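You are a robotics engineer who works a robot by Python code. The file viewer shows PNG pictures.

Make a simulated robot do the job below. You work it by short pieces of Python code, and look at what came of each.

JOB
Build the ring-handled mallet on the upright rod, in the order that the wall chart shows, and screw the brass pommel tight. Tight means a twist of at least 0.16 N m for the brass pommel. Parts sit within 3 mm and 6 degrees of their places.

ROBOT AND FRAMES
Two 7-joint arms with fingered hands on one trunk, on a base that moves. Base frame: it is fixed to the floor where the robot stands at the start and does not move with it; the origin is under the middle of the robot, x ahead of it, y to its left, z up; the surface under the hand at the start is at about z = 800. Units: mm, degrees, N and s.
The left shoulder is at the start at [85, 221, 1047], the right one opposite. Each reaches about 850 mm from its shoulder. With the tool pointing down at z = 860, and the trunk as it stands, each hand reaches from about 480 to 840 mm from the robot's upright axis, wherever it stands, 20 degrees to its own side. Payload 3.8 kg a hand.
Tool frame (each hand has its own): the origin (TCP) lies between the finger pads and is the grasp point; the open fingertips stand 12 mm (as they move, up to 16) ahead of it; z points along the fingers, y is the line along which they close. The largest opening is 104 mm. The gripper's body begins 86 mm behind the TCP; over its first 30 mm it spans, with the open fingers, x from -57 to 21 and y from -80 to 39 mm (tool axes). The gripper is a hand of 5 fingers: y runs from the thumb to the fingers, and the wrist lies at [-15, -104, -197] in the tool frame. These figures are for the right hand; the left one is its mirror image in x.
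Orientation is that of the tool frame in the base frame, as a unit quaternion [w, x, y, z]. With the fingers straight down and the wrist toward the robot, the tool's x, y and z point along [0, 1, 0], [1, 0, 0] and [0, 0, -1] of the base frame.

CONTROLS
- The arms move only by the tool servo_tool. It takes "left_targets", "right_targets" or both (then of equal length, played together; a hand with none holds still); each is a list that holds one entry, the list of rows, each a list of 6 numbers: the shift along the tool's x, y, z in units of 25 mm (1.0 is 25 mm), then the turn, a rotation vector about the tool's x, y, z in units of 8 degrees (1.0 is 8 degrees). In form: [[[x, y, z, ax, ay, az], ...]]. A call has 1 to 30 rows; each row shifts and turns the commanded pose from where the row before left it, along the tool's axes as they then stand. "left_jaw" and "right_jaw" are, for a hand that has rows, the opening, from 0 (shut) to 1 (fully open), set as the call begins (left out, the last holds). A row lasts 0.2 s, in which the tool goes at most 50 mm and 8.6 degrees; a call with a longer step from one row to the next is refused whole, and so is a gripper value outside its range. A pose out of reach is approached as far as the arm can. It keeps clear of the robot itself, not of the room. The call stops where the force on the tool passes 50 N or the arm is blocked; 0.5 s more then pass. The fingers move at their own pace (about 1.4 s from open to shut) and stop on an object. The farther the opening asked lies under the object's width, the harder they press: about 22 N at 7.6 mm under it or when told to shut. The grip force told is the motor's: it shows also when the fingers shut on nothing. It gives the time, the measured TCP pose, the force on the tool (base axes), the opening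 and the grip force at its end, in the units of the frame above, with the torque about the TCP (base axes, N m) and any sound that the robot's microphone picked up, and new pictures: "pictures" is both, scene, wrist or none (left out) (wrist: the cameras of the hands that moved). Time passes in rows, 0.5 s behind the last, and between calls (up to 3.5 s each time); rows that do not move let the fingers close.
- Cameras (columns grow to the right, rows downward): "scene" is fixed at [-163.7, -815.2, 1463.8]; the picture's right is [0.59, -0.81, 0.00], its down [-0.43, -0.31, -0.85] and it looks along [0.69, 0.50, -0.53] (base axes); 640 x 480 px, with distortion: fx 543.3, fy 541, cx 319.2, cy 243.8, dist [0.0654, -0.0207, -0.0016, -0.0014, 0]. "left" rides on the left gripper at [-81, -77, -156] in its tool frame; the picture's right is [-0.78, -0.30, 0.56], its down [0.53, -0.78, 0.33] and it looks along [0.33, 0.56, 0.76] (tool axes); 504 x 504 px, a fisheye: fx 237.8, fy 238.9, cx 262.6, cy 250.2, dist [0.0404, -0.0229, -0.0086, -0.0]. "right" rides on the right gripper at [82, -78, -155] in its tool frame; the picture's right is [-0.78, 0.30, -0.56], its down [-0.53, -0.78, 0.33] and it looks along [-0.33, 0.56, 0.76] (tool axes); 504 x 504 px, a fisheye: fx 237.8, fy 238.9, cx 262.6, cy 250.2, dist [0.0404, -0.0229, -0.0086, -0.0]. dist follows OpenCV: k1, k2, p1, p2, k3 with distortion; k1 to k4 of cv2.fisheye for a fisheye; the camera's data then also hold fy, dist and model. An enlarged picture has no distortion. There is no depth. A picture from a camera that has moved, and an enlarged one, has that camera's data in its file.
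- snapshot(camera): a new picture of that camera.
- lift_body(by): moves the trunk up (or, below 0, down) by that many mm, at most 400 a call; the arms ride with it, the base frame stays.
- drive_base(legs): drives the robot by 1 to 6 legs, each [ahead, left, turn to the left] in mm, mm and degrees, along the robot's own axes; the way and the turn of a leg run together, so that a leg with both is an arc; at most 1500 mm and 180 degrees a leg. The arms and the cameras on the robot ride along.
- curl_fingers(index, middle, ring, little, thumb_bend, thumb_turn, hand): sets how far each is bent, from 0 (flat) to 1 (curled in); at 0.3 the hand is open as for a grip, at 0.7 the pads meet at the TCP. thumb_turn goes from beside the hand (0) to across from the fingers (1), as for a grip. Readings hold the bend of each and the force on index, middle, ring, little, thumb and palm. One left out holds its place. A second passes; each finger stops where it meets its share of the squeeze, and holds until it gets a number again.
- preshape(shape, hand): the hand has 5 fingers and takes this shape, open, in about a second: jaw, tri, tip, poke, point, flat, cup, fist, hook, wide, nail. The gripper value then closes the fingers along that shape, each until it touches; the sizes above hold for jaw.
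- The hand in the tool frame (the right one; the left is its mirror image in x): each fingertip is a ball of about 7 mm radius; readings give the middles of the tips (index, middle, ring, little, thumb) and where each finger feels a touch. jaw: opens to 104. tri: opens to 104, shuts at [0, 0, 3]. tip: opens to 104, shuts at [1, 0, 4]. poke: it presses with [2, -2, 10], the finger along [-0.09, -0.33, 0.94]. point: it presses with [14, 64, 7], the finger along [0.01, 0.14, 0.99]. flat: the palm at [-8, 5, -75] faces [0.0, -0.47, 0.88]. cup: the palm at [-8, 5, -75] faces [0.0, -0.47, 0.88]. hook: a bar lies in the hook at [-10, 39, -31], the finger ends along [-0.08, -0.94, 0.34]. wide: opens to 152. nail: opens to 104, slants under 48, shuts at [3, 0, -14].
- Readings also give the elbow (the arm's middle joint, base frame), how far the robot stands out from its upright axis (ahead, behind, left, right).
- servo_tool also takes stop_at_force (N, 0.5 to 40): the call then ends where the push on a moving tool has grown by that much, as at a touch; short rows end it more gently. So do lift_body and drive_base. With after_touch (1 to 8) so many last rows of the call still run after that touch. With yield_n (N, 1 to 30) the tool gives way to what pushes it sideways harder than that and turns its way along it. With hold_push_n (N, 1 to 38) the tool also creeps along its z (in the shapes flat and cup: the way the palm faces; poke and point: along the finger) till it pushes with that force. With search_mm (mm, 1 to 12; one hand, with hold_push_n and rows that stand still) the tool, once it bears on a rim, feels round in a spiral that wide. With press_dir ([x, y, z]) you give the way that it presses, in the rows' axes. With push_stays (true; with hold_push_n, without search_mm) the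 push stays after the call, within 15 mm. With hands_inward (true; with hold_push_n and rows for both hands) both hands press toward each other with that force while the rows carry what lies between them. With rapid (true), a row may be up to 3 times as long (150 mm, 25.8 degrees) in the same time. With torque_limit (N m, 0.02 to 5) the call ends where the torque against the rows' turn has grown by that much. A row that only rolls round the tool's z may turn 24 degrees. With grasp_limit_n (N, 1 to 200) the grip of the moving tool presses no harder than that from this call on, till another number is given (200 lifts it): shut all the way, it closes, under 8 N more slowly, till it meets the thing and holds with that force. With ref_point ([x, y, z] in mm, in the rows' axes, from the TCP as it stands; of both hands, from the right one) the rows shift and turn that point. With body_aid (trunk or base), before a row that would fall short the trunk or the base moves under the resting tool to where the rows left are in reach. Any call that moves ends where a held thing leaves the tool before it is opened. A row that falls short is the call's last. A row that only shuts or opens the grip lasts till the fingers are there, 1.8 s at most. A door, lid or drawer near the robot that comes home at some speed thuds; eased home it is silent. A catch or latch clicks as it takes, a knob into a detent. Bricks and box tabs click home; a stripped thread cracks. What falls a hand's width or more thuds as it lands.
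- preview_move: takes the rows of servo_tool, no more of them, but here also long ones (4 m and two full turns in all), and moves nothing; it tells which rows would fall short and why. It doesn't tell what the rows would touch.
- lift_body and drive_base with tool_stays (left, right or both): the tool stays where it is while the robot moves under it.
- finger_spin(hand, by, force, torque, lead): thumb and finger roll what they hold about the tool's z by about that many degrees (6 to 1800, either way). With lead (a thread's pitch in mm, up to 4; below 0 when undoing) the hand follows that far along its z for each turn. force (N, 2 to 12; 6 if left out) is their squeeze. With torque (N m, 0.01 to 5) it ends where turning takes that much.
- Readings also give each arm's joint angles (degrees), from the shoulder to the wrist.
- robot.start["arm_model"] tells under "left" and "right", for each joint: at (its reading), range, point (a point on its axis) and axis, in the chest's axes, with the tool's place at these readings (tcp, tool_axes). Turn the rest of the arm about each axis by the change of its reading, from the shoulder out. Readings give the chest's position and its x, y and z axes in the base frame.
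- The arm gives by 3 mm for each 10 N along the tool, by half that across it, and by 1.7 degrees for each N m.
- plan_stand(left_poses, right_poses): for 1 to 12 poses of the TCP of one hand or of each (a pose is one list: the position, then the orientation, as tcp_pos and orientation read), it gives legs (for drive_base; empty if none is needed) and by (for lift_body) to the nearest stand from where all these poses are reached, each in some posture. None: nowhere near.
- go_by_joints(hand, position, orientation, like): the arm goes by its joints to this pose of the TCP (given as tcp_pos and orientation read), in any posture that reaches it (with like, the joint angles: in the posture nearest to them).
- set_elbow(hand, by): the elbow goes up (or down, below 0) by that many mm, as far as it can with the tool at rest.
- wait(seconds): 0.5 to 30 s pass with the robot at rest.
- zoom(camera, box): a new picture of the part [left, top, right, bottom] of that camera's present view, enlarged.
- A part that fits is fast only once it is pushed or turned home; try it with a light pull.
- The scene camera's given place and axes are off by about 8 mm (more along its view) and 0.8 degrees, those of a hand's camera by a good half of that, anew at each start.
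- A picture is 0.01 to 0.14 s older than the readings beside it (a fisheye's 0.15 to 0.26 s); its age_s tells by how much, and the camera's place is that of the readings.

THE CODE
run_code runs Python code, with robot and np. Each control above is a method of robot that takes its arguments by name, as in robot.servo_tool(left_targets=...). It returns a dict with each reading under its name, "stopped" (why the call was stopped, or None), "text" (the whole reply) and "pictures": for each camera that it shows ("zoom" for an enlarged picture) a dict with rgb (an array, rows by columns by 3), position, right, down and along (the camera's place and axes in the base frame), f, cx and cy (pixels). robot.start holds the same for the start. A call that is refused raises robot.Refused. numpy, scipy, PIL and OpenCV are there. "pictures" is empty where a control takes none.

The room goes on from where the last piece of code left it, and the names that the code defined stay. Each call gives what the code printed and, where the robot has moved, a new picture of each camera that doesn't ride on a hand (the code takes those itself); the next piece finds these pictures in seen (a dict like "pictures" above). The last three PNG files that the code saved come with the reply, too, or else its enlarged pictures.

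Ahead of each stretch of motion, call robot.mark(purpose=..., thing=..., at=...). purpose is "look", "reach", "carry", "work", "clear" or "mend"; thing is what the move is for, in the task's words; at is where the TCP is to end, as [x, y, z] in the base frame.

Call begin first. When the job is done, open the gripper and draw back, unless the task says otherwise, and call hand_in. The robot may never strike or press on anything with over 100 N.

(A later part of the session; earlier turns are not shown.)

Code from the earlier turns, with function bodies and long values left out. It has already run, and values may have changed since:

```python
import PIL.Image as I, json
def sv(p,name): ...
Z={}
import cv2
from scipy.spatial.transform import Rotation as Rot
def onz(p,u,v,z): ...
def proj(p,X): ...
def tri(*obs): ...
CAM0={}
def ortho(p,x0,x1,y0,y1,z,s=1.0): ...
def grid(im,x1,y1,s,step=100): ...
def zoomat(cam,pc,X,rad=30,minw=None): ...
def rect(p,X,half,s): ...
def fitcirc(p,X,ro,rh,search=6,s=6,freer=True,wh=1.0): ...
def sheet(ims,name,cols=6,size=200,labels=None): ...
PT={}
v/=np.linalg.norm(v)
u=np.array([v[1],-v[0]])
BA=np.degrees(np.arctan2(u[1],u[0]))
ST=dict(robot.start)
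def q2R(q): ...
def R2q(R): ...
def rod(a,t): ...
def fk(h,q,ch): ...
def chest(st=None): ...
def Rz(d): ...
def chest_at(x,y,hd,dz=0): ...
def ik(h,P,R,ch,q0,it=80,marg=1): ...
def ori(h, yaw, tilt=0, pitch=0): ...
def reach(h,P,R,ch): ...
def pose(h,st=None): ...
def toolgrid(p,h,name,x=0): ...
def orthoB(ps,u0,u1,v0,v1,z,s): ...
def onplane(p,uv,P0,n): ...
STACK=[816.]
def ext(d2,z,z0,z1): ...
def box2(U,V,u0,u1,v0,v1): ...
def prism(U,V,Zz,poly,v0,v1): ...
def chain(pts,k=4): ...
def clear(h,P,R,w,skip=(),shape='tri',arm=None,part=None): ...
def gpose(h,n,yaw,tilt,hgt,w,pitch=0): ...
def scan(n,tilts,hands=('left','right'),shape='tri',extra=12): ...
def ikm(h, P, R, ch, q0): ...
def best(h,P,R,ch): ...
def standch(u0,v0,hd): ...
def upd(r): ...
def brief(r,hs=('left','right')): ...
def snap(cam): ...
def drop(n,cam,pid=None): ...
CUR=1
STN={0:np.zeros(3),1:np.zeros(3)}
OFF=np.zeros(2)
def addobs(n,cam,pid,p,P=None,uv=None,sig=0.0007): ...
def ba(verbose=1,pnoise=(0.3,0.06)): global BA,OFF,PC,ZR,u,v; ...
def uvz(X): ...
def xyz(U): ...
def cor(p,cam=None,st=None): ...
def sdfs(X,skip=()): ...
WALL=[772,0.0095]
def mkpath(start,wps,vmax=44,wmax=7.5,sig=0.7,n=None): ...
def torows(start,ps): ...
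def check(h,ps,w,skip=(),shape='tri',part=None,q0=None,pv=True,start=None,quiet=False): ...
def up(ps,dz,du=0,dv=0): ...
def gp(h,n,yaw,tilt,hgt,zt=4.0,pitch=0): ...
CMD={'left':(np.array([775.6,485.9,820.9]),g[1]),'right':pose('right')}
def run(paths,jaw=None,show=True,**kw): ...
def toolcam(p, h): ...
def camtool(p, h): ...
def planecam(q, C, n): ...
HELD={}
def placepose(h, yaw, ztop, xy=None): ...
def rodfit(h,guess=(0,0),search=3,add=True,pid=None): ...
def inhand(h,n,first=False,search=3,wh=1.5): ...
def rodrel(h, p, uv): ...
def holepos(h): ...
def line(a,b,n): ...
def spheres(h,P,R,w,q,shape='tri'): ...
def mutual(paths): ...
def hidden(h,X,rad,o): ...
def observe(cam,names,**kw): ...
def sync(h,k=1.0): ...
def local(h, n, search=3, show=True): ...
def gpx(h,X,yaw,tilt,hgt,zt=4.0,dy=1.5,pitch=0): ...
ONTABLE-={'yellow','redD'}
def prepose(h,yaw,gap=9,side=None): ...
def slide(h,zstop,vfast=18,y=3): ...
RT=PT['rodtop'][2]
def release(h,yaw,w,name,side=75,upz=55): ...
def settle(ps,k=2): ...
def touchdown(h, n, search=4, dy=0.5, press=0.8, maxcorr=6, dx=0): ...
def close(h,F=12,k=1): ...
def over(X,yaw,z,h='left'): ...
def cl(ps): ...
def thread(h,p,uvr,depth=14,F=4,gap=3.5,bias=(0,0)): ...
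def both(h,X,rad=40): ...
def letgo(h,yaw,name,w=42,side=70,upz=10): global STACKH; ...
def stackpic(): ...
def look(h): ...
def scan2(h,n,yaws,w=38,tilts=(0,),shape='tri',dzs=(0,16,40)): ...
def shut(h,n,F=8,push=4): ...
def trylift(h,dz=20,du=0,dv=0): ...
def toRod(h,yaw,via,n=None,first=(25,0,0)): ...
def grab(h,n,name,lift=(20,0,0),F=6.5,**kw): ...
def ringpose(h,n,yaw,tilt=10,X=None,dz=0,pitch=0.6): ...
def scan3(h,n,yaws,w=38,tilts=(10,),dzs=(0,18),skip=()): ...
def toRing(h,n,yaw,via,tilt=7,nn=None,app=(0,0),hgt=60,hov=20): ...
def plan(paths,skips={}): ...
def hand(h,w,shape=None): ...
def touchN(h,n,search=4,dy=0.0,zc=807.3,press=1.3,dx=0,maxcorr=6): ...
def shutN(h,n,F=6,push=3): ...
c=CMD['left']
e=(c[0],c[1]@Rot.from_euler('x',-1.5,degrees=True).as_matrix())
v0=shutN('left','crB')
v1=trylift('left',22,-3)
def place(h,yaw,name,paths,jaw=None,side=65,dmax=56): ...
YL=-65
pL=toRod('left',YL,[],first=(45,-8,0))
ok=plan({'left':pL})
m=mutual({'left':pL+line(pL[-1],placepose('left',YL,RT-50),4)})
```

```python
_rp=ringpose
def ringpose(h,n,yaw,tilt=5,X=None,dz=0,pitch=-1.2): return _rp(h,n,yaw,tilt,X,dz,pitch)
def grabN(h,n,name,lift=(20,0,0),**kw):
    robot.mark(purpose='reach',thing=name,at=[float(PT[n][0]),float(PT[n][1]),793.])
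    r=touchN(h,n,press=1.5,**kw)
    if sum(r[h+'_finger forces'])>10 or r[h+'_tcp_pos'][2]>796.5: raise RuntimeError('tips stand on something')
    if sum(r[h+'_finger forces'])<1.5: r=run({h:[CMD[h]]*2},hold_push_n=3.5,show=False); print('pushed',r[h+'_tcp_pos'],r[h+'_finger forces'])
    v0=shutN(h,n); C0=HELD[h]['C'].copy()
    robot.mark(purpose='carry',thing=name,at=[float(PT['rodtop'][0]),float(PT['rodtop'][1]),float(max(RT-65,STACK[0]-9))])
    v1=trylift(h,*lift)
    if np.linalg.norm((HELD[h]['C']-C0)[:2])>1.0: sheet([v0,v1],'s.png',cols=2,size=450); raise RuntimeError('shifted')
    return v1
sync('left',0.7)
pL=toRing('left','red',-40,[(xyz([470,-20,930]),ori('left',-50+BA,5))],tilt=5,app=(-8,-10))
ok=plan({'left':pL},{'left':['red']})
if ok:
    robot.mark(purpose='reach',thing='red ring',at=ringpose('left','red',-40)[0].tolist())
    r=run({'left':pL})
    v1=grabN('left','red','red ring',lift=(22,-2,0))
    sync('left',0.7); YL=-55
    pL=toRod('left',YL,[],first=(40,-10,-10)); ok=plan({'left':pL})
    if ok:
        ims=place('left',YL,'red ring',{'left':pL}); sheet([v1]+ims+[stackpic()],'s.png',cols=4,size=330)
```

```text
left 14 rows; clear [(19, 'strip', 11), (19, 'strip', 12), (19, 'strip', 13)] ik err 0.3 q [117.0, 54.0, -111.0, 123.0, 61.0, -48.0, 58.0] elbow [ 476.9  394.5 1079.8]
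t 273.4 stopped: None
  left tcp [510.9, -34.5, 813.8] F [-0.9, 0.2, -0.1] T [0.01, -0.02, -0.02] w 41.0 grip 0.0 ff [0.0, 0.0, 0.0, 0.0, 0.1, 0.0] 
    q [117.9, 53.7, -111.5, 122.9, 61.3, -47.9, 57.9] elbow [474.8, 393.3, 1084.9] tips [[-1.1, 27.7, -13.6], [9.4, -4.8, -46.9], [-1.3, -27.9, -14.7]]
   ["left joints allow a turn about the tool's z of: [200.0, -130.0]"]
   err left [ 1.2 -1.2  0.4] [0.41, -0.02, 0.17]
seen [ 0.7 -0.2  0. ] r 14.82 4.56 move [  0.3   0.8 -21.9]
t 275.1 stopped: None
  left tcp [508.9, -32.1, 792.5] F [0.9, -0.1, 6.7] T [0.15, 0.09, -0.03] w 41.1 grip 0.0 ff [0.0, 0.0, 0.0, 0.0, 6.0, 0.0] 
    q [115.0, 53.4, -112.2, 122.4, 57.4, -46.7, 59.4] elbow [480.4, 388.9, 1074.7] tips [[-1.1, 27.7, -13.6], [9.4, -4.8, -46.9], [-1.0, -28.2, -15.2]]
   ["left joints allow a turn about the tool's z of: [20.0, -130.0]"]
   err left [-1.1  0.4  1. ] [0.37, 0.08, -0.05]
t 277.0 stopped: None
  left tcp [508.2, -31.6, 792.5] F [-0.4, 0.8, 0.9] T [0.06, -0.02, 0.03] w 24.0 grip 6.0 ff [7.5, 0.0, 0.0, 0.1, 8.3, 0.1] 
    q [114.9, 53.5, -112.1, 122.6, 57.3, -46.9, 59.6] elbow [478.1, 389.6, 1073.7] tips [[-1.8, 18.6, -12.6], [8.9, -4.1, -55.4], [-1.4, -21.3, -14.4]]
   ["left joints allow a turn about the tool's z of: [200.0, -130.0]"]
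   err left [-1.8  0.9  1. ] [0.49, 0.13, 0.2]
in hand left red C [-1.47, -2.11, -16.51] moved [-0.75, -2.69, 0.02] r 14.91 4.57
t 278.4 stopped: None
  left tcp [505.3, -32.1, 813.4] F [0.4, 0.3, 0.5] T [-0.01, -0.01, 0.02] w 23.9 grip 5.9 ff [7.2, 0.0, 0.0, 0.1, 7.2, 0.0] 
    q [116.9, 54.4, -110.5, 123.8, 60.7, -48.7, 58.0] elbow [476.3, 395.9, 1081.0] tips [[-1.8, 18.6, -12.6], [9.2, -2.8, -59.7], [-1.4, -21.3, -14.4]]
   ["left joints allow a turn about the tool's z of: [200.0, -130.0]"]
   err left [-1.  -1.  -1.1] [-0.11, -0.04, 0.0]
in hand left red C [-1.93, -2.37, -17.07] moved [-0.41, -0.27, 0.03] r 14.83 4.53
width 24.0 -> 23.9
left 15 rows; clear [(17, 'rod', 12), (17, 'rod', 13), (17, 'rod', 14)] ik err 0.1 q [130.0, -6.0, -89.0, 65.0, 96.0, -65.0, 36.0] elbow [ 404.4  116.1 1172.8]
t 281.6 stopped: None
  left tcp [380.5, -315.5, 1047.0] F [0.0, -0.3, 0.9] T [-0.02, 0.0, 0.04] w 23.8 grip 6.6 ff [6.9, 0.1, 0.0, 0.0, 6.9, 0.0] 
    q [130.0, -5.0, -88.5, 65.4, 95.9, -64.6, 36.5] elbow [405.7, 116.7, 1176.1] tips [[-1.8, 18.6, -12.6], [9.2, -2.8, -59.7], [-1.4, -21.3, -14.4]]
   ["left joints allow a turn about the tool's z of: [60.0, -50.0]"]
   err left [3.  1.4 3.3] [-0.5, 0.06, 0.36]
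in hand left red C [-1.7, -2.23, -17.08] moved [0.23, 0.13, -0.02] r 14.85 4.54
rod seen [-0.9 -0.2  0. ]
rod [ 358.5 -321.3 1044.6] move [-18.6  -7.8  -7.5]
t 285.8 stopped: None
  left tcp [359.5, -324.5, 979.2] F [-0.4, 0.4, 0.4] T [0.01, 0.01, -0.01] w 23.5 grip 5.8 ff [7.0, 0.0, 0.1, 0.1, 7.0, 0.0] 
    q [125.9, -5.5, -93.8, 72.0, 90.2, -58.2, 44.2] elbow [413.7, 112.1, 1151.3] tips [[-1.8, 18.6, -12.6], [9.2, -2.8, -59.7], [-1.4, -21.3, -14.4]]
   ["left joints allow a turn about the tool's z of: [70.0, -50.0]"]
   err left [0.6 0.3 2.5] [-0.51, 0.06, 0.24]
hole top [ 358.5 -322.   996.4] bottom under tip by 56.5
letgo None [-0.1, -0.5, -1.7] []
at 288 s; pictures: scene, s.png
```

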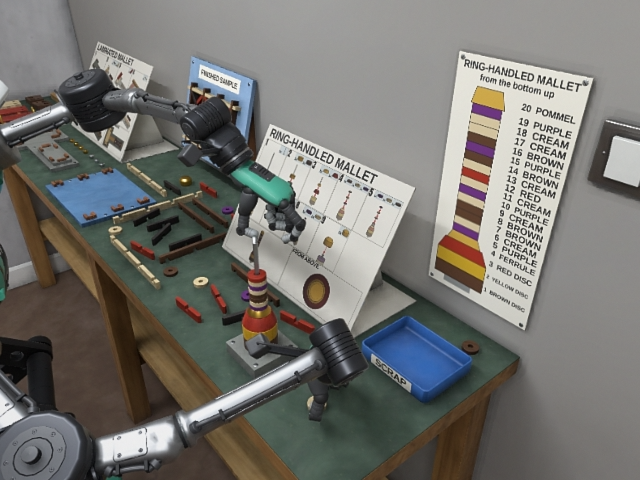

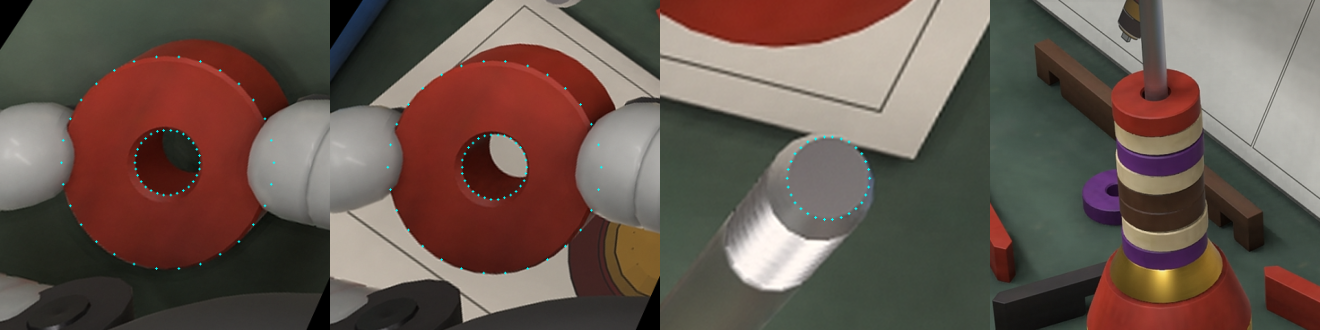

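```python
def ringpose(h,n,yaw,tilt=5,X=None,dz=0,pitch=-0.3): return _rp(h,n,yaw,tilt,X,dz,pitch)
def bestgrasp(h,n,yaws,tilts,skip=(),w=37,top=6):
    res=[]
    for t in tilts:
        for yw in yaws:
            g=ringpose(h,n,yw,t); Hs=hand(h,w); X=up(g,1.9)[0]+Hs[:,:3]@g[1].T; D=sdfs(X,(n,'table')+tuple(skip)); m={k:(d-Hs[:,3]).min() for k,d in D.items()}
            ks=sorted(m,key=m.get)[:3]; res.append((m[ks[0]],yw,t,' '.join('%s:%.0f'%(k[:6],m[k]) for k in ks)))
    for x in sorted(res,key=lambda a:-a[0])[:top]: print(n,h,'yaw',x[1],'tilt',x[2],x[3])
bestgrasp('left','brL',range(-90,61,6),(0,4),top=5)
bestgrasp('left','crA',range(-90,61,6),(0,4),skip=('brL','puM'),top=5)
bestgrasp('left','puM',range(-120,-40,6),(0,4),top=4)
bestgrasp('left','crBoard',range(-90,61,6),(0,4),top=4)
bestgrasp('right','brFar',range(-130,131,6),(-20,-12,-6,0,6,12,20),top=10)
bestgrasp('left','brFar',range(-130,131,6),(-20,-12,-6,0,6,12,20),top=4)
bestgrasp('left','puFar',range(-130,131,6),(-20,-12,-6,0,6,12,20),top=8)
bestgrasp('right','puFar',range(-130,131,6),(-20,-12,-6,0,6,12,20),top=6)
# wall from the chart's corners
zc=cor(Z['f3'],'scene'); pr=cor(snap('right')); sv(pr,'r.png'); sv(snap('left'),'l.png')
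```

```text
brL left yaw -66 tilt 0 strip:8 crA:18 easel1:83
brL left yaw -66 tilt 4 strip:7 crA:18 easel1:81
brL left yaw -60 tilt 4 strip:7 crA:19 easel1:81
brL left yaw -60 tilt 0 strip:7 crA:18 easel1:84
brL left yaw 54 tilt 0 strip:4 crA:45 easel1:102
crA left yaw -12 tilt 0 strip:25 easel1:62 stack:159
crA left yaw -12 tilt 4 strip:25 easel1:62 stack:168
crA left yaw -6 tilt 4 strip:24 easel1:61 stack:156
crA left yaw -6 tilt 0 strip:24 easel1:61 stack:146
crA left yaw -18 tilt 0 strip:23 easel1:63 stack:171
puM left yaw -72 tilt 0 strip:6 easel1:16 crA:39
puM left yaw -78 tilt 0 strip:6 easel1:17 crA:40
puM left yaw -84 tilt 0 strip:6 easel1:18 crA:43
puM left yaw -66 tilt 0 strip:5 easel1:16 crA:38
crBoard left yaw -48 tilt 0 strip:9 blue:20 brL:179
crBoard left yaw -54 tilt 0 strip:8 blue:16 brL:176
crBoard left yaw -60 tilt 0 strip:7 blue:13 brL:173
crBoard left yaw -42 tilt 0 strip:7 blue:23 brL:182
brFar right yaw 92 tilt -20 wall:12 tray:14 easel1:94
brFar right yaw 98 tilt -20 tray:11 wall:13 easel1:96
brFar right yaw 86 tilt -20 wall:9 tray:18 easel1:92
brFar right yaw 80 tilt -20 wall:8 tray:14 easel1:91
brFar right yaw 74 tilt -20 wall:6 tray:10 easel1:91
brFar right yaw 92 tilt -12 wall:6 tray:20 easel1:94
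brFar right yaw 104 tilt -20 tray:6 wall:13 easel1:99
brFar right yaw 68 tilt -20 tray:5 wall:6 easel1:91
brFar right yaw 86 tilt -12 wall:4 tray:24 easel1:92
brFar right yaw 80 tilt -12 wall:3 tray:19 easel1:92
brFar left yaw -70 tilt -20 tray:5 wall:6 easel1:11
brFar left yaw 50 tilt -6 tray:3 wall:4 easel1:99
brFar left yaw -76 tilt -20 easel1:2 wall:7 tray:9
brFar left yaw -64 tilt -20 tray:1 wall:5 easel1:21
puFar left yaw -70 tilt -20 strip:8 board:10 lattic:17
puFar left yaw -70 tilt -12 lattic:6 board:6 strip:11
puFar left yaw -64 tilt -20 strip:5 board:7 lattic:17
puFar left yaw -76 tilt -20 strip:4 board:13 lattic:17
puFar left yaw -76 tilt -12 lattic:3 strip:6 board:9
puFar left yaw -64 tilt -12 board:2 lattic:6 strip:6
puFar left yaw -82 tilt -12 lattic:1 strip:2 board:8
puFar left yaw -58 tilt -20 strip:1 board:3 lattic:17
puFar right yaw -58 tilt 6 strip:1 lattic:13 board:28
puFar right yaw 56 tilt -12 strip:1 board:2 lattic:15
puFar right yaw -64 tilt 6 lattic:1 strip:1 board:20
puFar right yaw 56 tilt -6 strip:1 board:2 easel1:11
puFar right yaw -52 tilt 0 strip:0 lattic:9 board:19
puFar right yaw 56 tilt -20 strip:-0 board:1 lattic:14
at 288 s; pictures: r.png, l.png
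```

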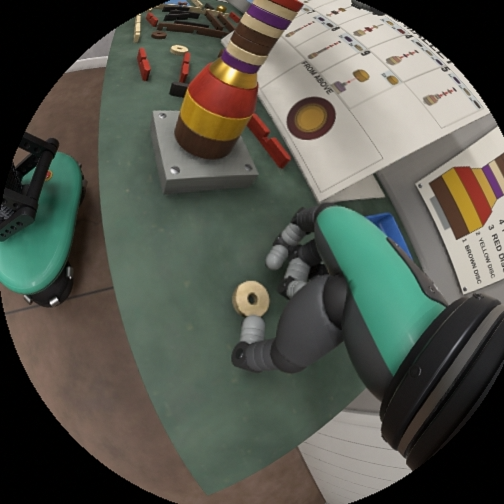

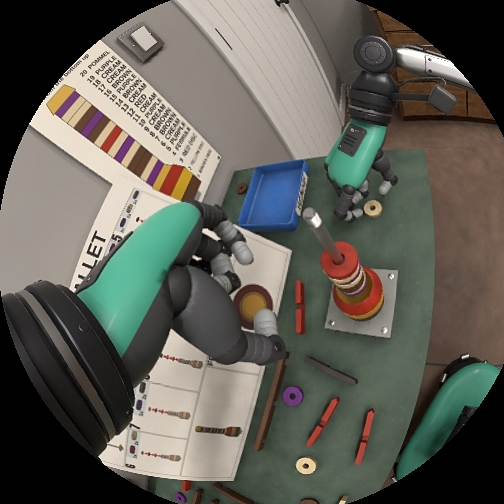

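```python
sync('right',0.5)
v1=grabN('right','crR1','cream ring',lift=(22,0,0)); I.fromarray(v1).save('s.png')
def standch(u0,v0,hd):
    b=xyz([u0,v0,0]); c=chest(); x,y,h0=ST['robot x, y, heading']; R=Rz(hd+BA-h0); return R@(c[0]-[x,y,0])+[b[0],b[1],0],R@c[1]
print('now',uvz(np.r_[ST['robot x, y, heading'][:2],0]),ST['robot x, y, heading'][2]-BA)
TASKS=[('right','brFar',92,-17),('right','brFar',80,-17),('left','puM',-78,0),('left','brL',-64,2),('left','crA',-20,3),('left','crBoard',-48,0),('left','puFar',-70,-17)]
for sd in [(0,-220,0),(0,-280,0),(0,-260,10),(-20,-330,10),(0,-60,0),(-20,0,0),(-20,60,-5)]:
    ch=standch(*sd); print('STAND',sd,' '.join('%s:%.0f'%(n,best(h,*ringpose(h,n,y,t),ch)[1]) for h,n,y,t in TASKS),'pom:%.0f'%best('left',*gp('left','pom',0,0,8),ch)[1])
    for h,ys in [('left',(-70,-40,-10,20)),('right',(0,30,60,90))]:
        print('    ',h,' '.join('%d:%.0f'%(y,min(best(h,np.r_[PT['rodtop'][:2],z],ori(h,y+BA,0 if h=='left' else -17),ch)[1] for z in (1050,990))) for y in ys))
```

```text
seen [-0.6 -0.5  0. ] r 14.82 4.53 move [ -1.2  -0.5 -21.3]
t 289.5 stopped: None
  right tcp [319.6, -468.9, 794.6] F [0.1, -0.1, 0.9] T [0.05, -0.04, 0.0] w 40.7 grip 0.1 ff [0.9, 0.1, 0.0, 0.0, 0.0, 0.0] 
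    q [56.7, 63.0, -32.0, 75.7, 101.0, -82.2, -56.5] elbow [-27.7, -373.9, 961.0] tips [[1.4, 26.7, -13.6], [-8.2, -4.4, -46.9], [0.9, -28.2, -14.8]]
   ["right joints allow a turn about the tool's z of: [240.0, -50.0]"]
   err right [0.7 0.1 2.7] [-0.04, 0.1, -0.1]
pushed [319.8, -467.9, 791.8] [0.3, 0.0, 0.1, 0.1, 0.1, 0.0]
t 292.4 stopped: None
  right tcp [319.6, -467.4, 791.5] F [-1.2, -0.8, 3.8] T [0.0, 0.0, 0.02] w 27.1 grip 5.5 ff [6.8, 0.0, 0.1, 0.1, 7.5, 0.0] 
    q [56.5, 62.9, -32.0, 75.7, 100.9, -82.0, -56.7] elbow [-25.1, -375.8, 958.0] tips [[1.1, 20.1, -14.8], [-7.9, -2.2, -58.3], [2.3, -21.1, -16.3]]
   ["right joints allow a turn about the tool's z of: [240.0, -50.0]"]
   err right [-0.2  0.5 -0.3] [0.0, 0.0, 0.0]
in hand right crR1 C [2.08, 0.93, -18.39] moved [0.3, 1.24, 0.01] r 14.96 4.56
t 293.7 stopped: None
  right tcp [321.1, -469.1, 814.2] F [0.4, 0.1, 0.5] T [0.03, 0.0, 0.01] w 25.8 grip 3.4 ff [2.3, 0.1, 0.0, 0.1, 2.3, 0.0] 
    q [58.5, 63.3, -31.3, 76.5, 100.9, -84.2, -54.9] elbow [-26.2, -378.4, 966.6] tips [[1.6, 19.5, -13.6], [-8.4, -3.1, -54.0], [2.0, -21.5, -14.5]]
   ["right joints allow a turn about the tool's z of: [230.0, -50.0]"]
   err right [ 1.5 -1.7  0.7] [-0.01, 0.0, -0.1]
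in hand right crR1 C [2.57, 0.77, -18.45] moved [0.48, -0.16, 0.05] r 14.77 4.51
width 27.1 -> 25.8
now [-15.4 141.2   0. ] -14.160055729544
STAND (0, -220, 0) brFar:32 brFar:47 puM:35 brL:28 crA:9 crBoard:32 puFar:19 pom:-121
     left -70:24 -40:17 -10:17 20:19
     right 0:18 30:17 60:15 90:20
STAND (0, -280, 0) brFar:39 brFar:50 puM:38 brL:37 crA:14 crBoard:27 puFar:-51 pom:-282
     left -70:21 -40:13 -10:11 20:16
     right 0:18 30:26 60:22 90:25
STAND (0, -260, 10) brFar:43 brFar:50 puM:46 brL:40 crA:19 crBoard:34 puFar:-101 pom:-178
     left -70:31 -40:22 -10:21 20:21
     right 0:14 30:15 60:11 90:15
STAND (-20, -330, 10) brFar:45 brFar:52 puM:42 brL:37 crA:30 crBoard:-2 puFar:-255 pom:-393
     left -70:33 -40:23 -10:19 20:22
     right 0:17 30:25 60:24 90:26
STAND (0, -60, 0) brFar:-245 brFar:-14 puM:40 brL:14 crA:8 crBoard:29 puFar:49 pom:51
     left -70:35 -40:33 -10:25 20:14
     right 0:8 30:3 60:6 90:16
STAND (-20, 0, 0) brFar:-202 brFar:-76 puM:49 brL:18 crA:16 crBoard:23 puFar:51 pom:55
     left -70:23 -40:21 -10:13 20:-2
     right 0:8 30:6 60:12 90:23
STAND (-20, 60, -5) brFar:-315 brFar:-330 puM:46 brL:15 crA:18 crBoard:13 puFar:55 pom:52
     left -70:18 -40:15 -10:6 20:-69
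     right 0:11 30:11 60:19 90:28
at 294 s; pictures: scene, s.png
```

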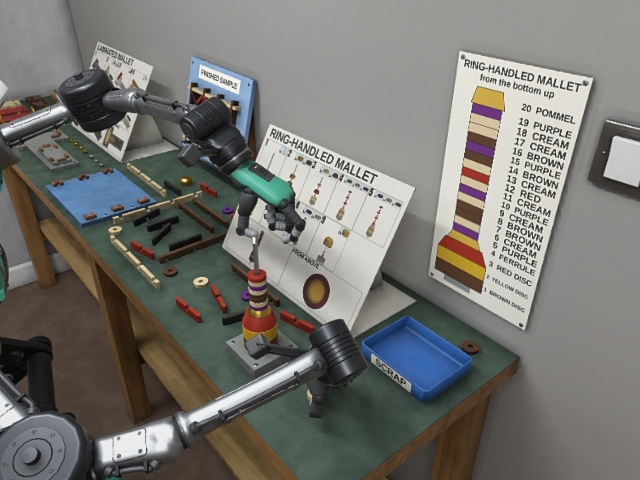

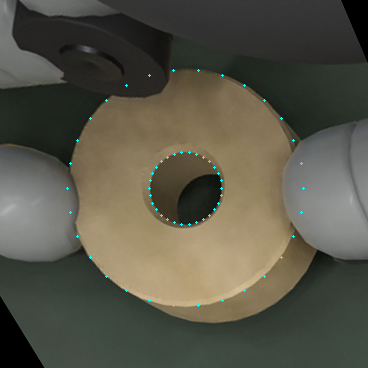

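```python
import inspect
print(ST['text'])
print(CMD); print(HELD); print(ONTABLE); print({k:np.round(uvz(v_),1).tolist() for k,v_ in PT.items()})
print(BA,u,v,OFF,CUR,STN)
from PIL import Image as I
p=robot.snapshot(camera='scene'); I.fromarray(p['pictures']['scene']['rgb']).resize((1280,960)).save('sc.png')
```

```text
time: 293.7
left_tcp_pos: [421.6, -300.4, 989.1]
left_orientation: [0.02, 0.982, 0.181, -0.042]
left_contact_force: [-0.9, -0.7, -0.1]
left_wrist_torque: [-0.01, 0.03, -0.02]
left_gripper_width: 40.3
left_gripper_force: 0.1
left_shape: nail
left_bend: [0.64, 0.93, 0.95, 0.96, 0.43, 1.0]
left_finger forces: [0.0, 0.1, 0.1, 0.1, 0.0, 0.1]
left_fingertips: [[-0.3, 26.9, -14.2], [8.9, -3.2, -46.8], [24.5, -7.0, -55.5], [36.8, -8.9, -61.3], [-1.3, -28.0, -14.7]]
left_joint angles: [123.7, 1.4, -92.0, 71.5, 91.7, -59.3, 35.7]
left_elbow: [433.4, 139.3, 1148.1]
right_tcp_pos: [321.1, -469.1, 814.2]
right_orientation: [-0.049, 0.495, 0.868, 0.02]
right_contact_force: [0.4, 0.1, 0.5]
right_wrist_torque: [0.03, 0.0, 0.01]
right_gripper_width: 25.8
right_gripper_force: 3.4
right_shape: nail
right_bend: [0.71, 0.97, 0.99, 1.0, 0.5, 1.0]
right_finger forces: [2.3, 0.1, 0.0, 0.1, 2.3, 0.0]
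right_fingertips: [[1.6, 19.5, -13.6], [-8.4, -3.1, -54.0], [-25.0, -5.6, -61.8], [-35.9, -6.5, -67.1], [2.0, -21.5, -14.5]]
right_touch: [[2.3, 15.1, -14.3], -, -, -, [1.9, -14.1, -15.1]]
right_joint angles: [58.5, 63.3, -31.3, 76.5, 100.9, -84.2, -54.9]
right_elbow: [-26.2, -378.4, 966.6]
right joints allow a turn about the tool's z of: [230.0, -50.0]
trunk travel left (down, up): [-142.0, 314.0]
robot x, y, heading: [22.3, 141.4, -28.5]
stands out: [622.0, 357.0, 342.0, 549.0]
chest position: [63.1, 115.4, 1062.5]
chest axes: [[0.8496, -0.4614, -0.2555], [0.4772, 0.8788, 0.0002], [0.2245, -0.1221, 0.9668]]
{'left': (array([ 419.8, -301.8,  986.7]), array([[ 0.9,  0.4, -0.1],
       [ 0.4, -0.9, -0. ],
       [-0.1,  0. , -1. ]])), 'right': (array([ 319.6, -467.4,  813.5]), array([[-0.5,  0.9, -0.1],
       [ 0.9,  0.5,  0.1],
       [ 0.1, -0. , -1. ]]))}
{'right': {'n': 'crR1', 'C': array([  2.6,   0.8, -18.4]), 'N': array([ 0.1, -0. , -1. ]), 'p': {'position': array([ 221.8, -449.9,  978.5]), 'right': array([ 0.7, -0.6,  0.5]), 'down': array([-0.4, -0.8, -0.4]), 'along': array([ 0.6,  0.1, -0.8]), 'f': 1601.9, 'cx': 241.8, 'cy': -39.2, 'age_s': 0.186, 'rgb': array([[[64, 78, 67],
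        [64, 78, 67],
        [63, 77, 66],
        ...,
        [44, 44, 45],
        [39, 39, 39],
        [35, 36, 36]],

       [[65, 78, 67],
        [64, 78, 67],
        [64, 77, 67],
        ...,
        [45, 45, 45],
        [38, 37, 38],
        [33, 33, 33]],

       [[66, 78, 67],
        [64, 77, 66],
        [65, 78, 67],
        ...,
        [47, 47, 48],
        [37, 36, 37],
        [29, 28, 29]],

       ...,

       [[66, 77, 66],
        [67, 77, 67],
        [66, 77, 67],
        ...,
        [64, 63, 64],
        [64, 64, 65],
        [64, 64, 66]],

       [[66, 77, 67],
        [65, 76, 66],
        [66, 77, 68],
        ...,
        [65, 63, 64],
        [65, 64, 65],
        [63, 63, 64]],

       [[65, 77, 68],
        [64, 76, 66],
        [65, 77, 67],
        ...,
        [64, 63, 63],
        [65, 64, 65],
        [66, 66, 67]]], shape=(504, 504, 3), dtype=uint8), 'cam': 'right'}, 'vis': array([[[121, 124, 123],
        [117, 119, 119],
        [111, 113, 114],
        ...,
        [  0,   0,   0],
        [  0,   0,   0],
        [  0,   0,   0]],

       [[124, 126, 126],
        [122, 124, 123],
        [118, 120, 119],
        ...,
        [  0,   0,   0],
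        [  0,   0,   0],
        [  0,   0,   0]],

       [[123, 125, 125],
        [125, 127, 126],
        [124, 126, 125],
        ...,
        [  0,   0,   0],
        [  0,   0,   0],
        [  0,   0,   0]],

       ...,

       [[  0,   0,   0],
        [  0,   0,   0],
        [  0,   0,   0],
        ...,
        [ 64,  76,  66],
        [ 65,  77,  68],
        [ 65,  76,  68]],

       [[  0,   0,   0],
        [  0,   0,   0],
        [  0,   0,   0],
        ...,
        [ 64,  76,  66],
        [ 63,  74,  65],
        [ 63,  74,  66]],

       [[  0,   0,   0],
        [  0,   0,   0],
        [  0,   0,   0],
        ...,
        [ 64,  76,  66],
        [ 64,  76,  66],
        [ 69,  81,  70]]], shape=(368, 368, 3), dtype=uint8), 'z0': np.float64(791.6115481920676)}}
{'puM', 'brL', 'pom', 'brFar', 'crBoard', 'crA', 'puFar'}
{'brFar': [716.2, -451.0, 810.2], 'brL': [420.6, 104.5, 810.2], 'brM': [396.2, -122.8, 810.2], 'brR': [397.1, -307.1, 810.2], 'crA': [449.8, 28.8, 810.2], 'crB': [494.3, -24.6, 810.2], 'crBoard': [402.4, 346.5, 810.2], 'crFar': [722.0, 661.7, 810.2], 'crR1': [423.3, -376.7, 810.2], 'crR2': [431.8, -440.1, 810.2], 'puFar': [663.2, 265.7, 810.2], 'puM': [495.8, -73.2, 810.2], 'puR1': [506.2, -285.9, 810.2], 'puR2': [487.4, -462.1, 810.2], 'red': [499.8, 92.6, 810.2], 'rodtop': [425.6, -223.3, 1044.9], 'yellow': [500.5, -360.3, 826.2], 'brown': [635.0, 664.0, 826.0], 'redD': [660.9, 578.4, 823.9], 'ferr': [662.4, 265.6, 820.2], 'pom': [662.2, 481.3, 824.1], 'flange': [426.2, -223.5, 828.7]}
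-14.339944270456 [ 1.  -0.2] [0.2 1. ] [-2.  -1.3] 1 {0: array([ 0.3,  1. , -0.2]), 1: array([-0., -0.,  0.])}
at 294 s; pictures: sc.png
```

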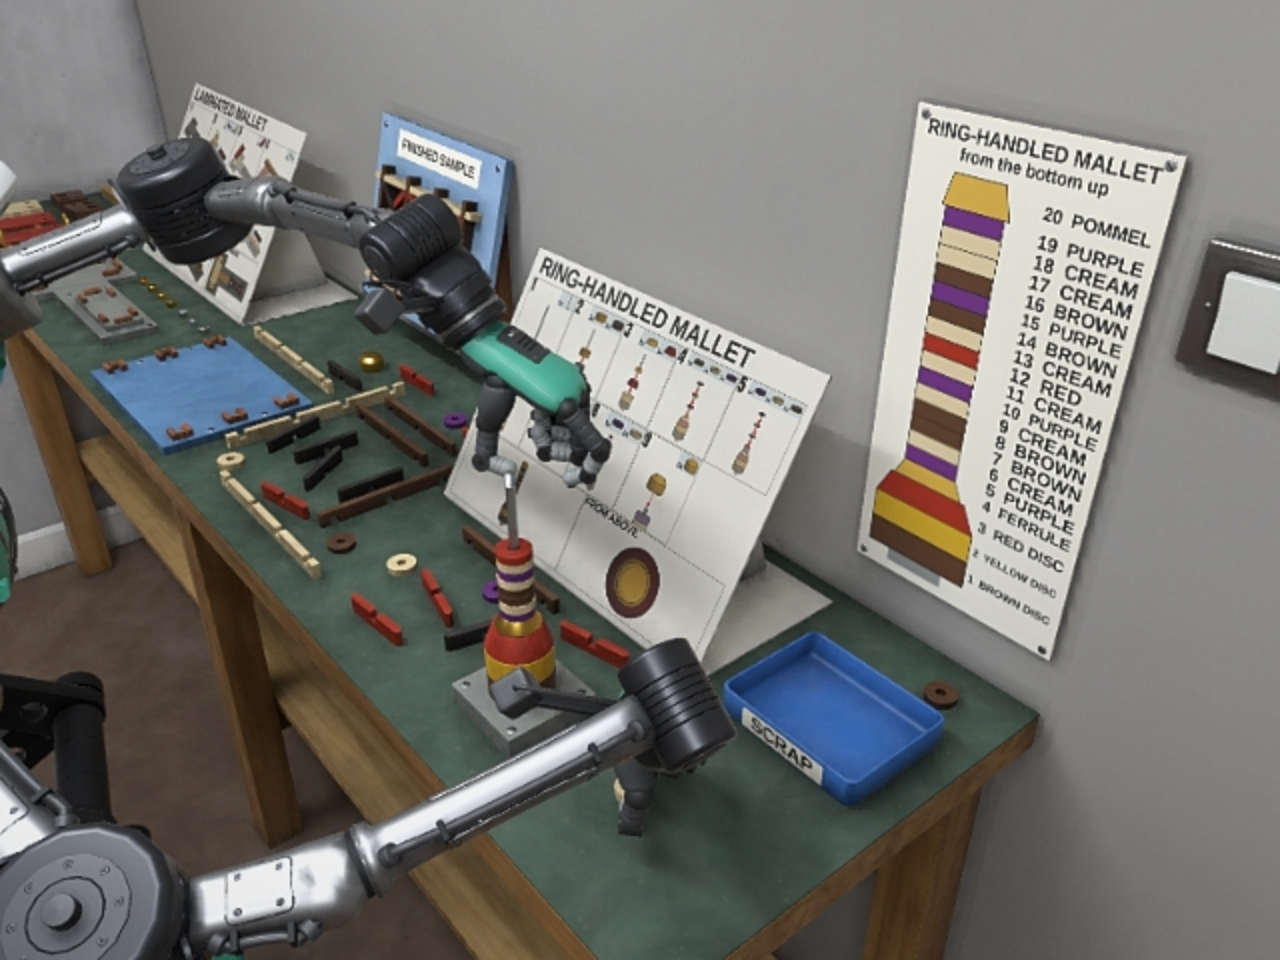

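```python
np.set_printoptions(precision=2,suppress=True)
x,y,h0=ST['robot x, y, heading']; print('stand A',uvz(np.array([x,y,0.])),h0-BA)
print('L',uvz(CMD['left'][0]),'R',uvz(CMD['right'][0]),'WALL',WALL)
def rodpose(h,yaw,dz,tilt=5): return ringpose(h,'crA',yaw,tilt,X=PT['rodtop'],dz=RT+dz-807.5)
for st in [(-20,-330,10),(-10,-330,10),(-10,-300,10),(-20,-360,12),(-10,-330,15),(0,-350,15)]:
    ch=standch(*st); out=[]
    out.append(('brFar',round(best('right',*ringpose('right','brFar',92,-17),ch)[1])))
    for yw in (20,40,60,80): out.append(('rodR%d'%yw,round(best('right',*rodpose('right',yw,10,-17),ch)[1])))
    out.append(('puM',round(best('left',*ringpose('left','puM',-78,0),ch)[1])))
    for yw in (-55,-30): out.append(('rodL%d'%yw,round(best('left',*rodpose('left',yw,10,2),ch)[1])))
    print(st,out)
sheet([snap('left')['rgb'],snap('right')['rgb']],'s.png',cols=2,size=600)
```

```text
stand A [-15.4  141.24   0.  ] -14.160055729544
L [ 479.46 -189.75  986.71] R [ 423.42 -374.96  813.5 ] WALL [772, 0.0095]
(-20, -330, 10) [('brFar', 45), ('rodR20', 22), ('rodR40', 29), ('rodR60', 29), ('rodR80', 30), ('puM', 42), ('rodL-55', 33), ('rodL-30', 26)]
(-10, -330, 10) [('brFar', 46), ('rodR20', 23), ('rodR40', 29), ('rodR60', 27), ('rodR80', 28), ('puM', 43), ('rodL-55', 31), ('rodL-30', 24)]
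(-10, -300, 10) [('brFar', 44), ('rodR20', 22), ('rodR40', 25), ('rodR60', 23), ('rodR80', 25), ('puM', 45), ('rodL-55', 32), ('rodL-30', 25)]
(-20, -360, 12) [('brFar', 47), ('rodR20', 21), ('rodR40', 28), ('rodR60', 32), ('rodR80', 32), ('puM', 40), ('rodL-55', 35), ('rodL-30', 27)]
(-10, -330, 15) [('brFar', 47), ('rodR20', 21), ('rodR40', 26), ('rodR60', 23), ('rodR80', 24), ('puM', 42), ('rodL-55', 36), ('rodL-30', 28)]
(0, -350, 15) [('brFar', 49), ('rodR20', 20), ('rodR40', 27), ('rodR60', 25), ('rodR80', 25), ('puM', 41), ('rodL-55', 33), ('rodL-30', 26)]
at 294 s; pictures: s.png
```

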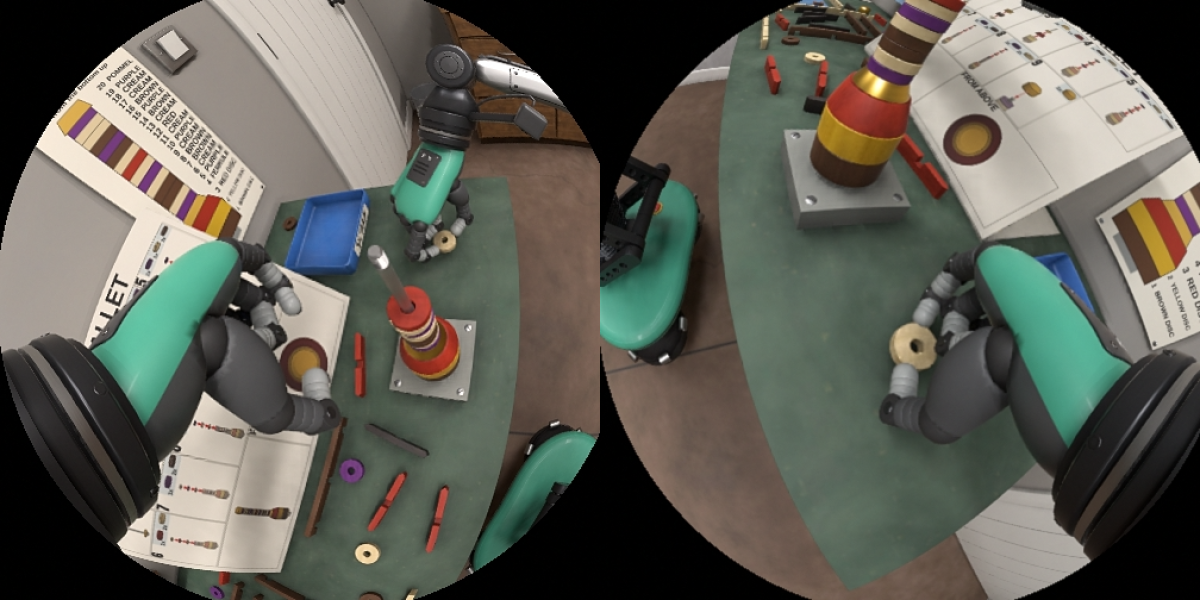

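```python
pl=cor(snap('left'))
for px in [(482,139),(520,138),(560,141),(588,146)]:
    print(px,uvz(onz(pl,px[0]*504/600,px[1]*504/600,0)))
SB_=np.array([-15,-330,10.]); SA_=np.array([*uvz(np.array([x,y,0.]))[:2],h0-BA])
def ride(ps,s0,s1):
    # pose carried from stand s0 to stand s1 (bench coords)
    b0=xyz([s0[0],s0[1],0]); b1=xyz([s1[0],s1[1],0]); R=Rz(s1[2]-s0[2]); return R@(ps[0]-b0)+b1,R@ps[1]
gL=ringpose('left','puM',-78,0)
for hv in [(110,-30,40),(110,-50,60)]:
    tgt=up(gL,*hv); pre=ride(tgt,SB_,SA_); print(uvz(tgt[0]),uvz(pre[0]),best('left',*pre,chest())[1], clear('left',*pre,40,('table',)))
```

```text
(482, 139) [  285.   -1681.99     0.  ]
(520, 138) [   38.33 -1679.22     0.  ]
(560, 141) [ -235.21 -1662.56     0.  ]
(588, 146) [ -445.95 -1643.03     0.  ]
[467.93 -33.3  903.5 ] [546.66 214.3  903.5 ] 34.4306191396558 (np.float64(62.034636085954304), 'easel1')
[447.93 -13.3  903.5 ] [536.59 240.73 903.5 ] 32.88931328115119 (np.float64(89.02645242080244), 'easel1')
at 294 s; pictures: none, as the robot has not moved
```

```python
def draw(p,pts,col=(255,0,0),im=None,sc=2):
    im=cv2.resize(p['rgb'],None,fx=sc,fy=sc,interpolation=cv2.INTER_CUBIC) if im is None else im
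    uv_=proj(p,np.array(pts))
    for a,b in zip(uv_[:-1],uv_[1:]): cv2.line(im,tuple(int(t) for t in (a+0.5)*sc),tuple(int(t) for t in (b+0.5)*sc),col,1)
    return im
def basept(a,l,z): return np.array([x,y,0])+Rz(h0)@[a,l,z]
pr=cor(snap('right')); ims=[]
for p_ in (pl,pr):
    im=None
    for a,c in [(300,(255,0,0)),(350,(255,255,0))]:
        for z,k in [(75,1),(200,0.55)]:
            im=draw(p_,[basept(a,l,z) for l in np.linspace(-300,300,13)],tuple(int(k*t) for t in c),im)
    for l in (-300,-250,-200): im=draw(p_,[basept(a,l,75) for a in np.linspace(100,350,6)],(0,255,255),im)
    ims.append(im)
I.fromarray(np.concatenate([ims[0][608:1008,608:1008],ims[1][220:620,0:400]],1)).resize((1400,700)).save('s.png')
```

```text
at 294 s; pictures: s.png
```

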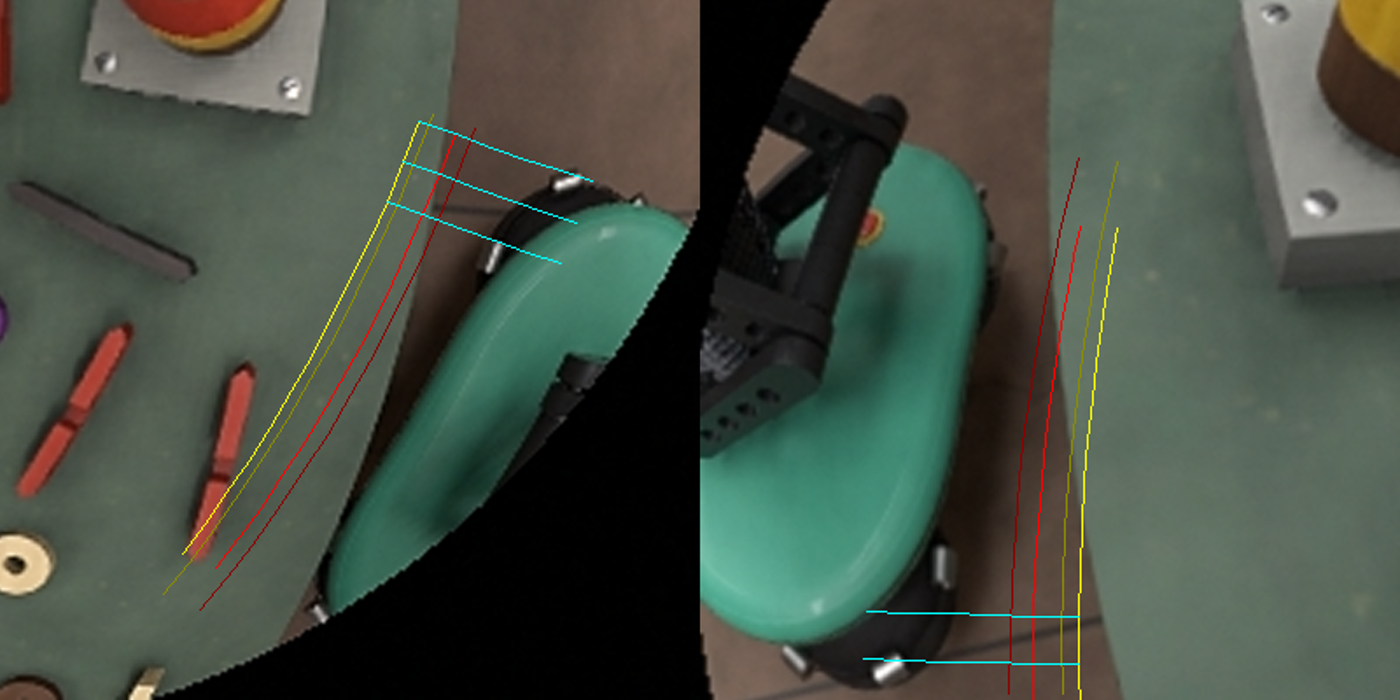

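```python
SB_=np.array([-10,-330,10.])
sync('right',0.7); YR=35
pR=toRod('right',YR,[],first=(35,0,5))
tgt=up(gL,110,-45,45); preL=ride(tgt,SB_,SA_)
c=CMD['left']
pL=mkpath(c,[(up(c,0,15,60)[0],c[1]),(*preL,)],vmax=46)
print(len(pR),len(pL),uvz(preL[0]))
print(plan({'right':pR,'left':pL},{'right':('rod',)}))
for i in range(0,len(pR)): print(i,uvz(pR[i][0]),uvz(pL[min(i,len(pL)-1)][0]),clear('right',*pR[i],26,('table',)))
```

```text
13 12 [530.46 227.05 903.5 ]
right 13 rows; clear [(62, 'stack', 5), (64, 'stack', 4), (71, 'plate', 0)] ik err 0.0 q [86.0, 55.0, -32.0, 95.0, 96.0, -99.0, -10.0] elbow [  37.62 -385.01 1019.25]
left 12 rows; clear [(57, 'easel1', 8), (57, 'rod', 0), (61, 'easel1', 9)] ik err 0.1 q [105.0, 66.0, -83.0, 99.0, 122.0, -76.0, -57.0] elbow [ 450.56  448.08 1057.44]
mutual 158 at 0
True
0 [ 424.25 -375.08  818.89] [ 481.87 -180.13  986.71] (np.float64(71.13394195425644), 'plate')
1 [ 424.6  -372.18  834.82] [ 488.76 -150.48  985.89] (np.float64(74.95296310385105), 'plate')
2 [ 427.46 -363.03  863.05] [ 496.06 -108.56  980.92] (np.float64(72.30538878053015), 'stack')
3 [ 433.46 -347.23  898.46] [500.92 -65.75 971.78] (np.float64(70.60861124731517), 'stack')
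4 [ 440.6  -328.95  936.93] [505.15 -23.84 962.01] (np.float64(63.943106609996974), 'stack')
5 [ 447.76 -310.64  975.44] [509.46  18.96 952.03] (np.float64(62.29882197345918), 'stack')
6 [ 454.33 -292.7  1012.23] [513.78  61.76 942.05] (np.float64(60.80630687537042), 'rod')
7 [ 455.44 -274.16 1038.49] [518.1  104.56 932.07] (np.float64(49.567364823283825), 'rod')
8 [ 447.19 -256.15 1044.59] [522.33 146.46 922.29] (np.float64(34.414219108910174), 'rod')
9 [ 438.26 -243.11 1042.9 ] [526.55 188.32 912.53] (np.float64(21.472598940195358), 'rod')
10 [ 435.49 -239.15 1042.25] [529.55 218.08 905.59] (np.float64(18.015248408843814), 'rod')
11 [ 435.49 -239.15 1042.25] [530.46 227.05 903.5 ] (np.float64(18.015248408843814), 'rod')
12 [ 435.49 -239.15 1042.25] [530.46 227.05 903.5 ] (np.float64(18.015248408843814), 'rod')
at 294 s; pictures: scene
```

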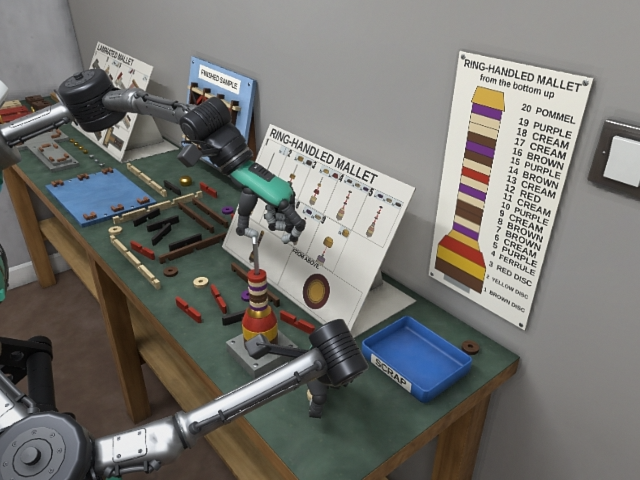

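```python
ims=place('right',YR,'cream ring',{'right':pR,'left':pL})
sheet(ims+[stackpic(),snap('right')['rgb']],'s.png',cols=4,size=400)
```

```text
t 296.7 stopped: None
  right tcp [364.4, -339.0, 1042.0] F [0.2, -0.5, 0.2] T [0.01, 0.0, -0.01] w 26.1 grip 2.9 ff [2.3, 0.0, 0.0, 0.1, 2.4, 0.1] 
    q [85.6, 55.5, -31.7, 95.1, 95.9, -98.8, -9.7] elbow [38.0, -382.8, 1019.2] tips [[1.6, 19.5, -13.6], [-8.4, -3.1, -54.0], [2.0, -21.5, -14.5]]
  left tcp [574.8, 89.9, 905.4] F [0.1, 0.3, -1.3] T [0.01, -0.01, 0.06] w 40.3 grip 0.1 ff [0.0, 0.0, 0.0, 0.0, 0.0, 0.0] 
    q [105.0, 66.5, -82.8, 98.8, 122.4, -75.9, -57.6] elbow [448.1, 449.4, 1059.4] tips [[-0.3, 26.9, -14.2], [8.9, -3.2, -46.8], [-1.3, -28.0, -14.7]]
   ["left joints allow a turn about the tool's z of: [120.0, -210.0]", "right joints allow a turn about the tool's z of: [170.0, -60.0]"]
   err right [-0.53 -0.19 -0.25] [0.01, 0.06, -0.27]
   err left [2.4  0.56 1.9 ] [-0.4, 0.02, 0.15]
in hand right crR1 C [2.49, 0.68, -18.46] moved [-0.08, -0.09, -0.01] r 14.80 4.51
rod seen [-0.67 -1.39  0.  ]
rod [ 359.22 -322.49 1043.75] move [-4.73 16.03 -3.15]
t 300.7 stopped: None
  right tcp [360.4, -323.1, 979.1] F [0.1, 0.7, 0.0] T [0.0, 0.03, 0.0] w 25.7 grip 2.9 ff [2.7, 0.1, 0.0, 0.0, 2.6, 0.0] 
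    q [73.5, 60.7, -30.2, 104.1, 95.5, -89.9, -9.6] elbow [1.8, -383.6, 993.6] tips [[3.3, 19.7, -14.2], [-8.4, -3.1, -54.0], [2.0, -21.5, -14.5]]
   ["right joints allow a turn about the tool's z of: [190.0, -110.0]"]
   err right [ 0.2  -0.31 -0.51] [0.01, 0.06, -0.27]
hole top [ 360.73 -322.74  996.39] bottom under tip by 56.5
letgo None [1.1, -0.3, 1.0] []
at 303 s; pictures: scene, s.png
```

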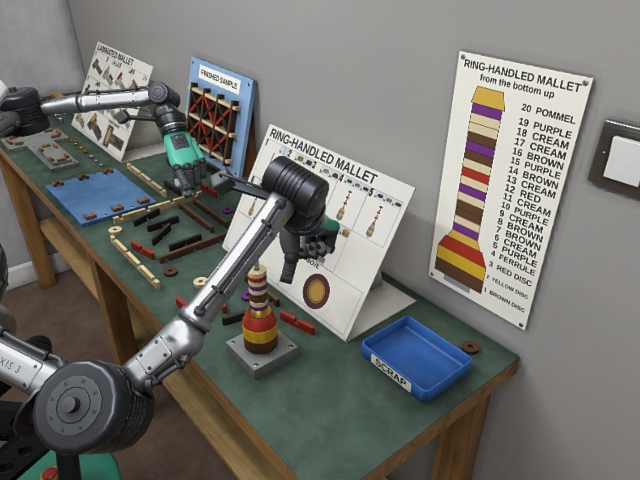

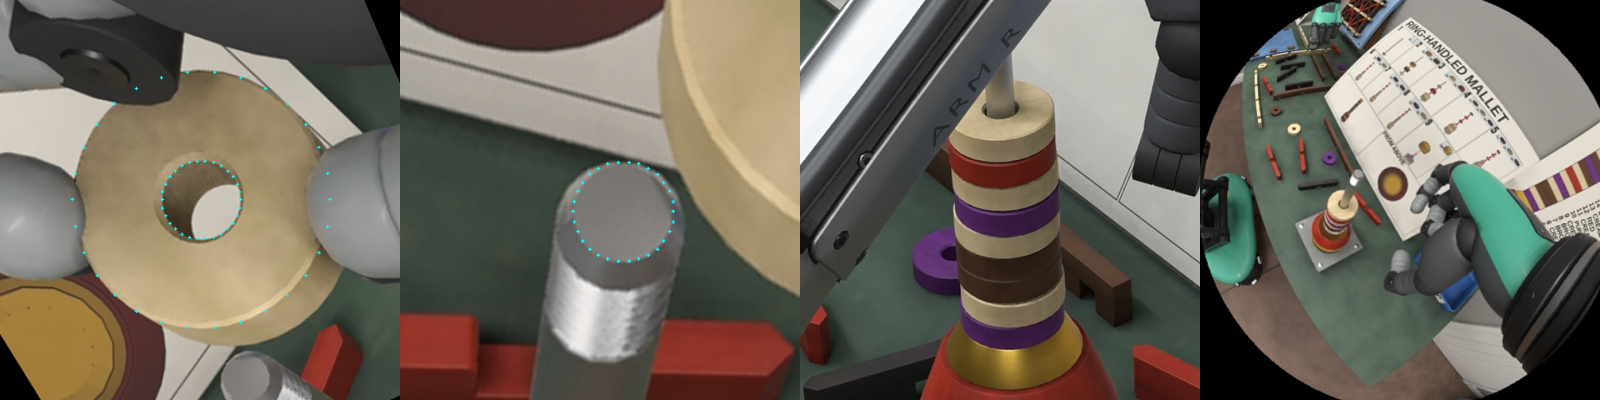

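```python
def arcs(s0,s1,n=16):
    th=s1[2]-s0[2]; D=np.r_[s1[:2]-s0[:2],0]; t=np.radians(th); k=(t/2)/np.sin(t/2) if abs(t)>1e-6 else 1
    leg=k*(Rz(-(s0[2]+th/2))@D); out=[]
    for f in np.linspace(0,1,n+1):
        tf=t*f; kk=np.sin(tf/2)/(tf/2) if abs(tf)>1e-9 else 1
        d=kk*f*(Rz(s0[2]+th*f/2)@leg); out.append(np.array([s0[0]+d[0],s0[1]+d[1],s0[2]+th*f]))
    return [float(leg[0]),float(leg[1]),float(th)],out
def standnow(): x,y,h0=ST['robot x, y, heading']; return np.array([*uvz(np.array([x,y,0.]))[:2],h0-BA])
def ridecheck(s1,poses=None,n=16):
    s0=standnow(); leg,ss=arcs(s0,np.array(s1,float),n); poses=poses or CMD
    for h in ('left','right'):
        q=np.array(ST[h+'_joint angles']); q,_=ik(h,*poses[h],chest(),q); Ps=fk(h,q,chest())[2]; res=[]
        for s in ss:
            arm=[ride((p_,np.eye(3)),s0,s)[0] for p_ in Ps]; P,R=ride(poses[h],s0,s); c,k=clear(h,P,R,40,('table',),arm=arm); res.append((round(float(c)),k[:5]))
        print(h,res,'ends',uvz(P))
    return leg
leg=ridecheck(SB_); print(leg)
print(robot.mark.__doc__)
I.fromarray(snap('left')['rgb']).resize((800,800)).save('s.png')
```

```text
left [(81, 'easel'), (75, 'easel'), (71, 'easel'), (70, 'easel'), (71, 'easel'), (75, 'easel'), (80, 'easel'), (84, 'easel'), (88, 'easel'), (92, 'easel'), (95, 'easel'), (98, 'easel'), (94, 'strip'), (92, 'strip'), (92, 'strip'), (93, 'strip'), (92, 'strip')] ends [452.93 -28.3  903.5 ]
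right [(54, 'stack'), (67, 'stack'), (81, 'stack'), (96, 'stack'), (111, 'stack'), (123, 'easel'), (122, 'easel'), (122, 'easel'), (123, 'easel'), (125, 'easel'), (128, 'easel'), (133, 'easel'), (138, 'easel'), (137, 'wall'), (126, 'wall'), (115, 'wall'), (103, 'wall')] ends [ 599.21 -516.25  989.61]
[22.67080294209261, -474.23966561085524, 24.160055729544]
None
at 303 s; pictures: s.png
```

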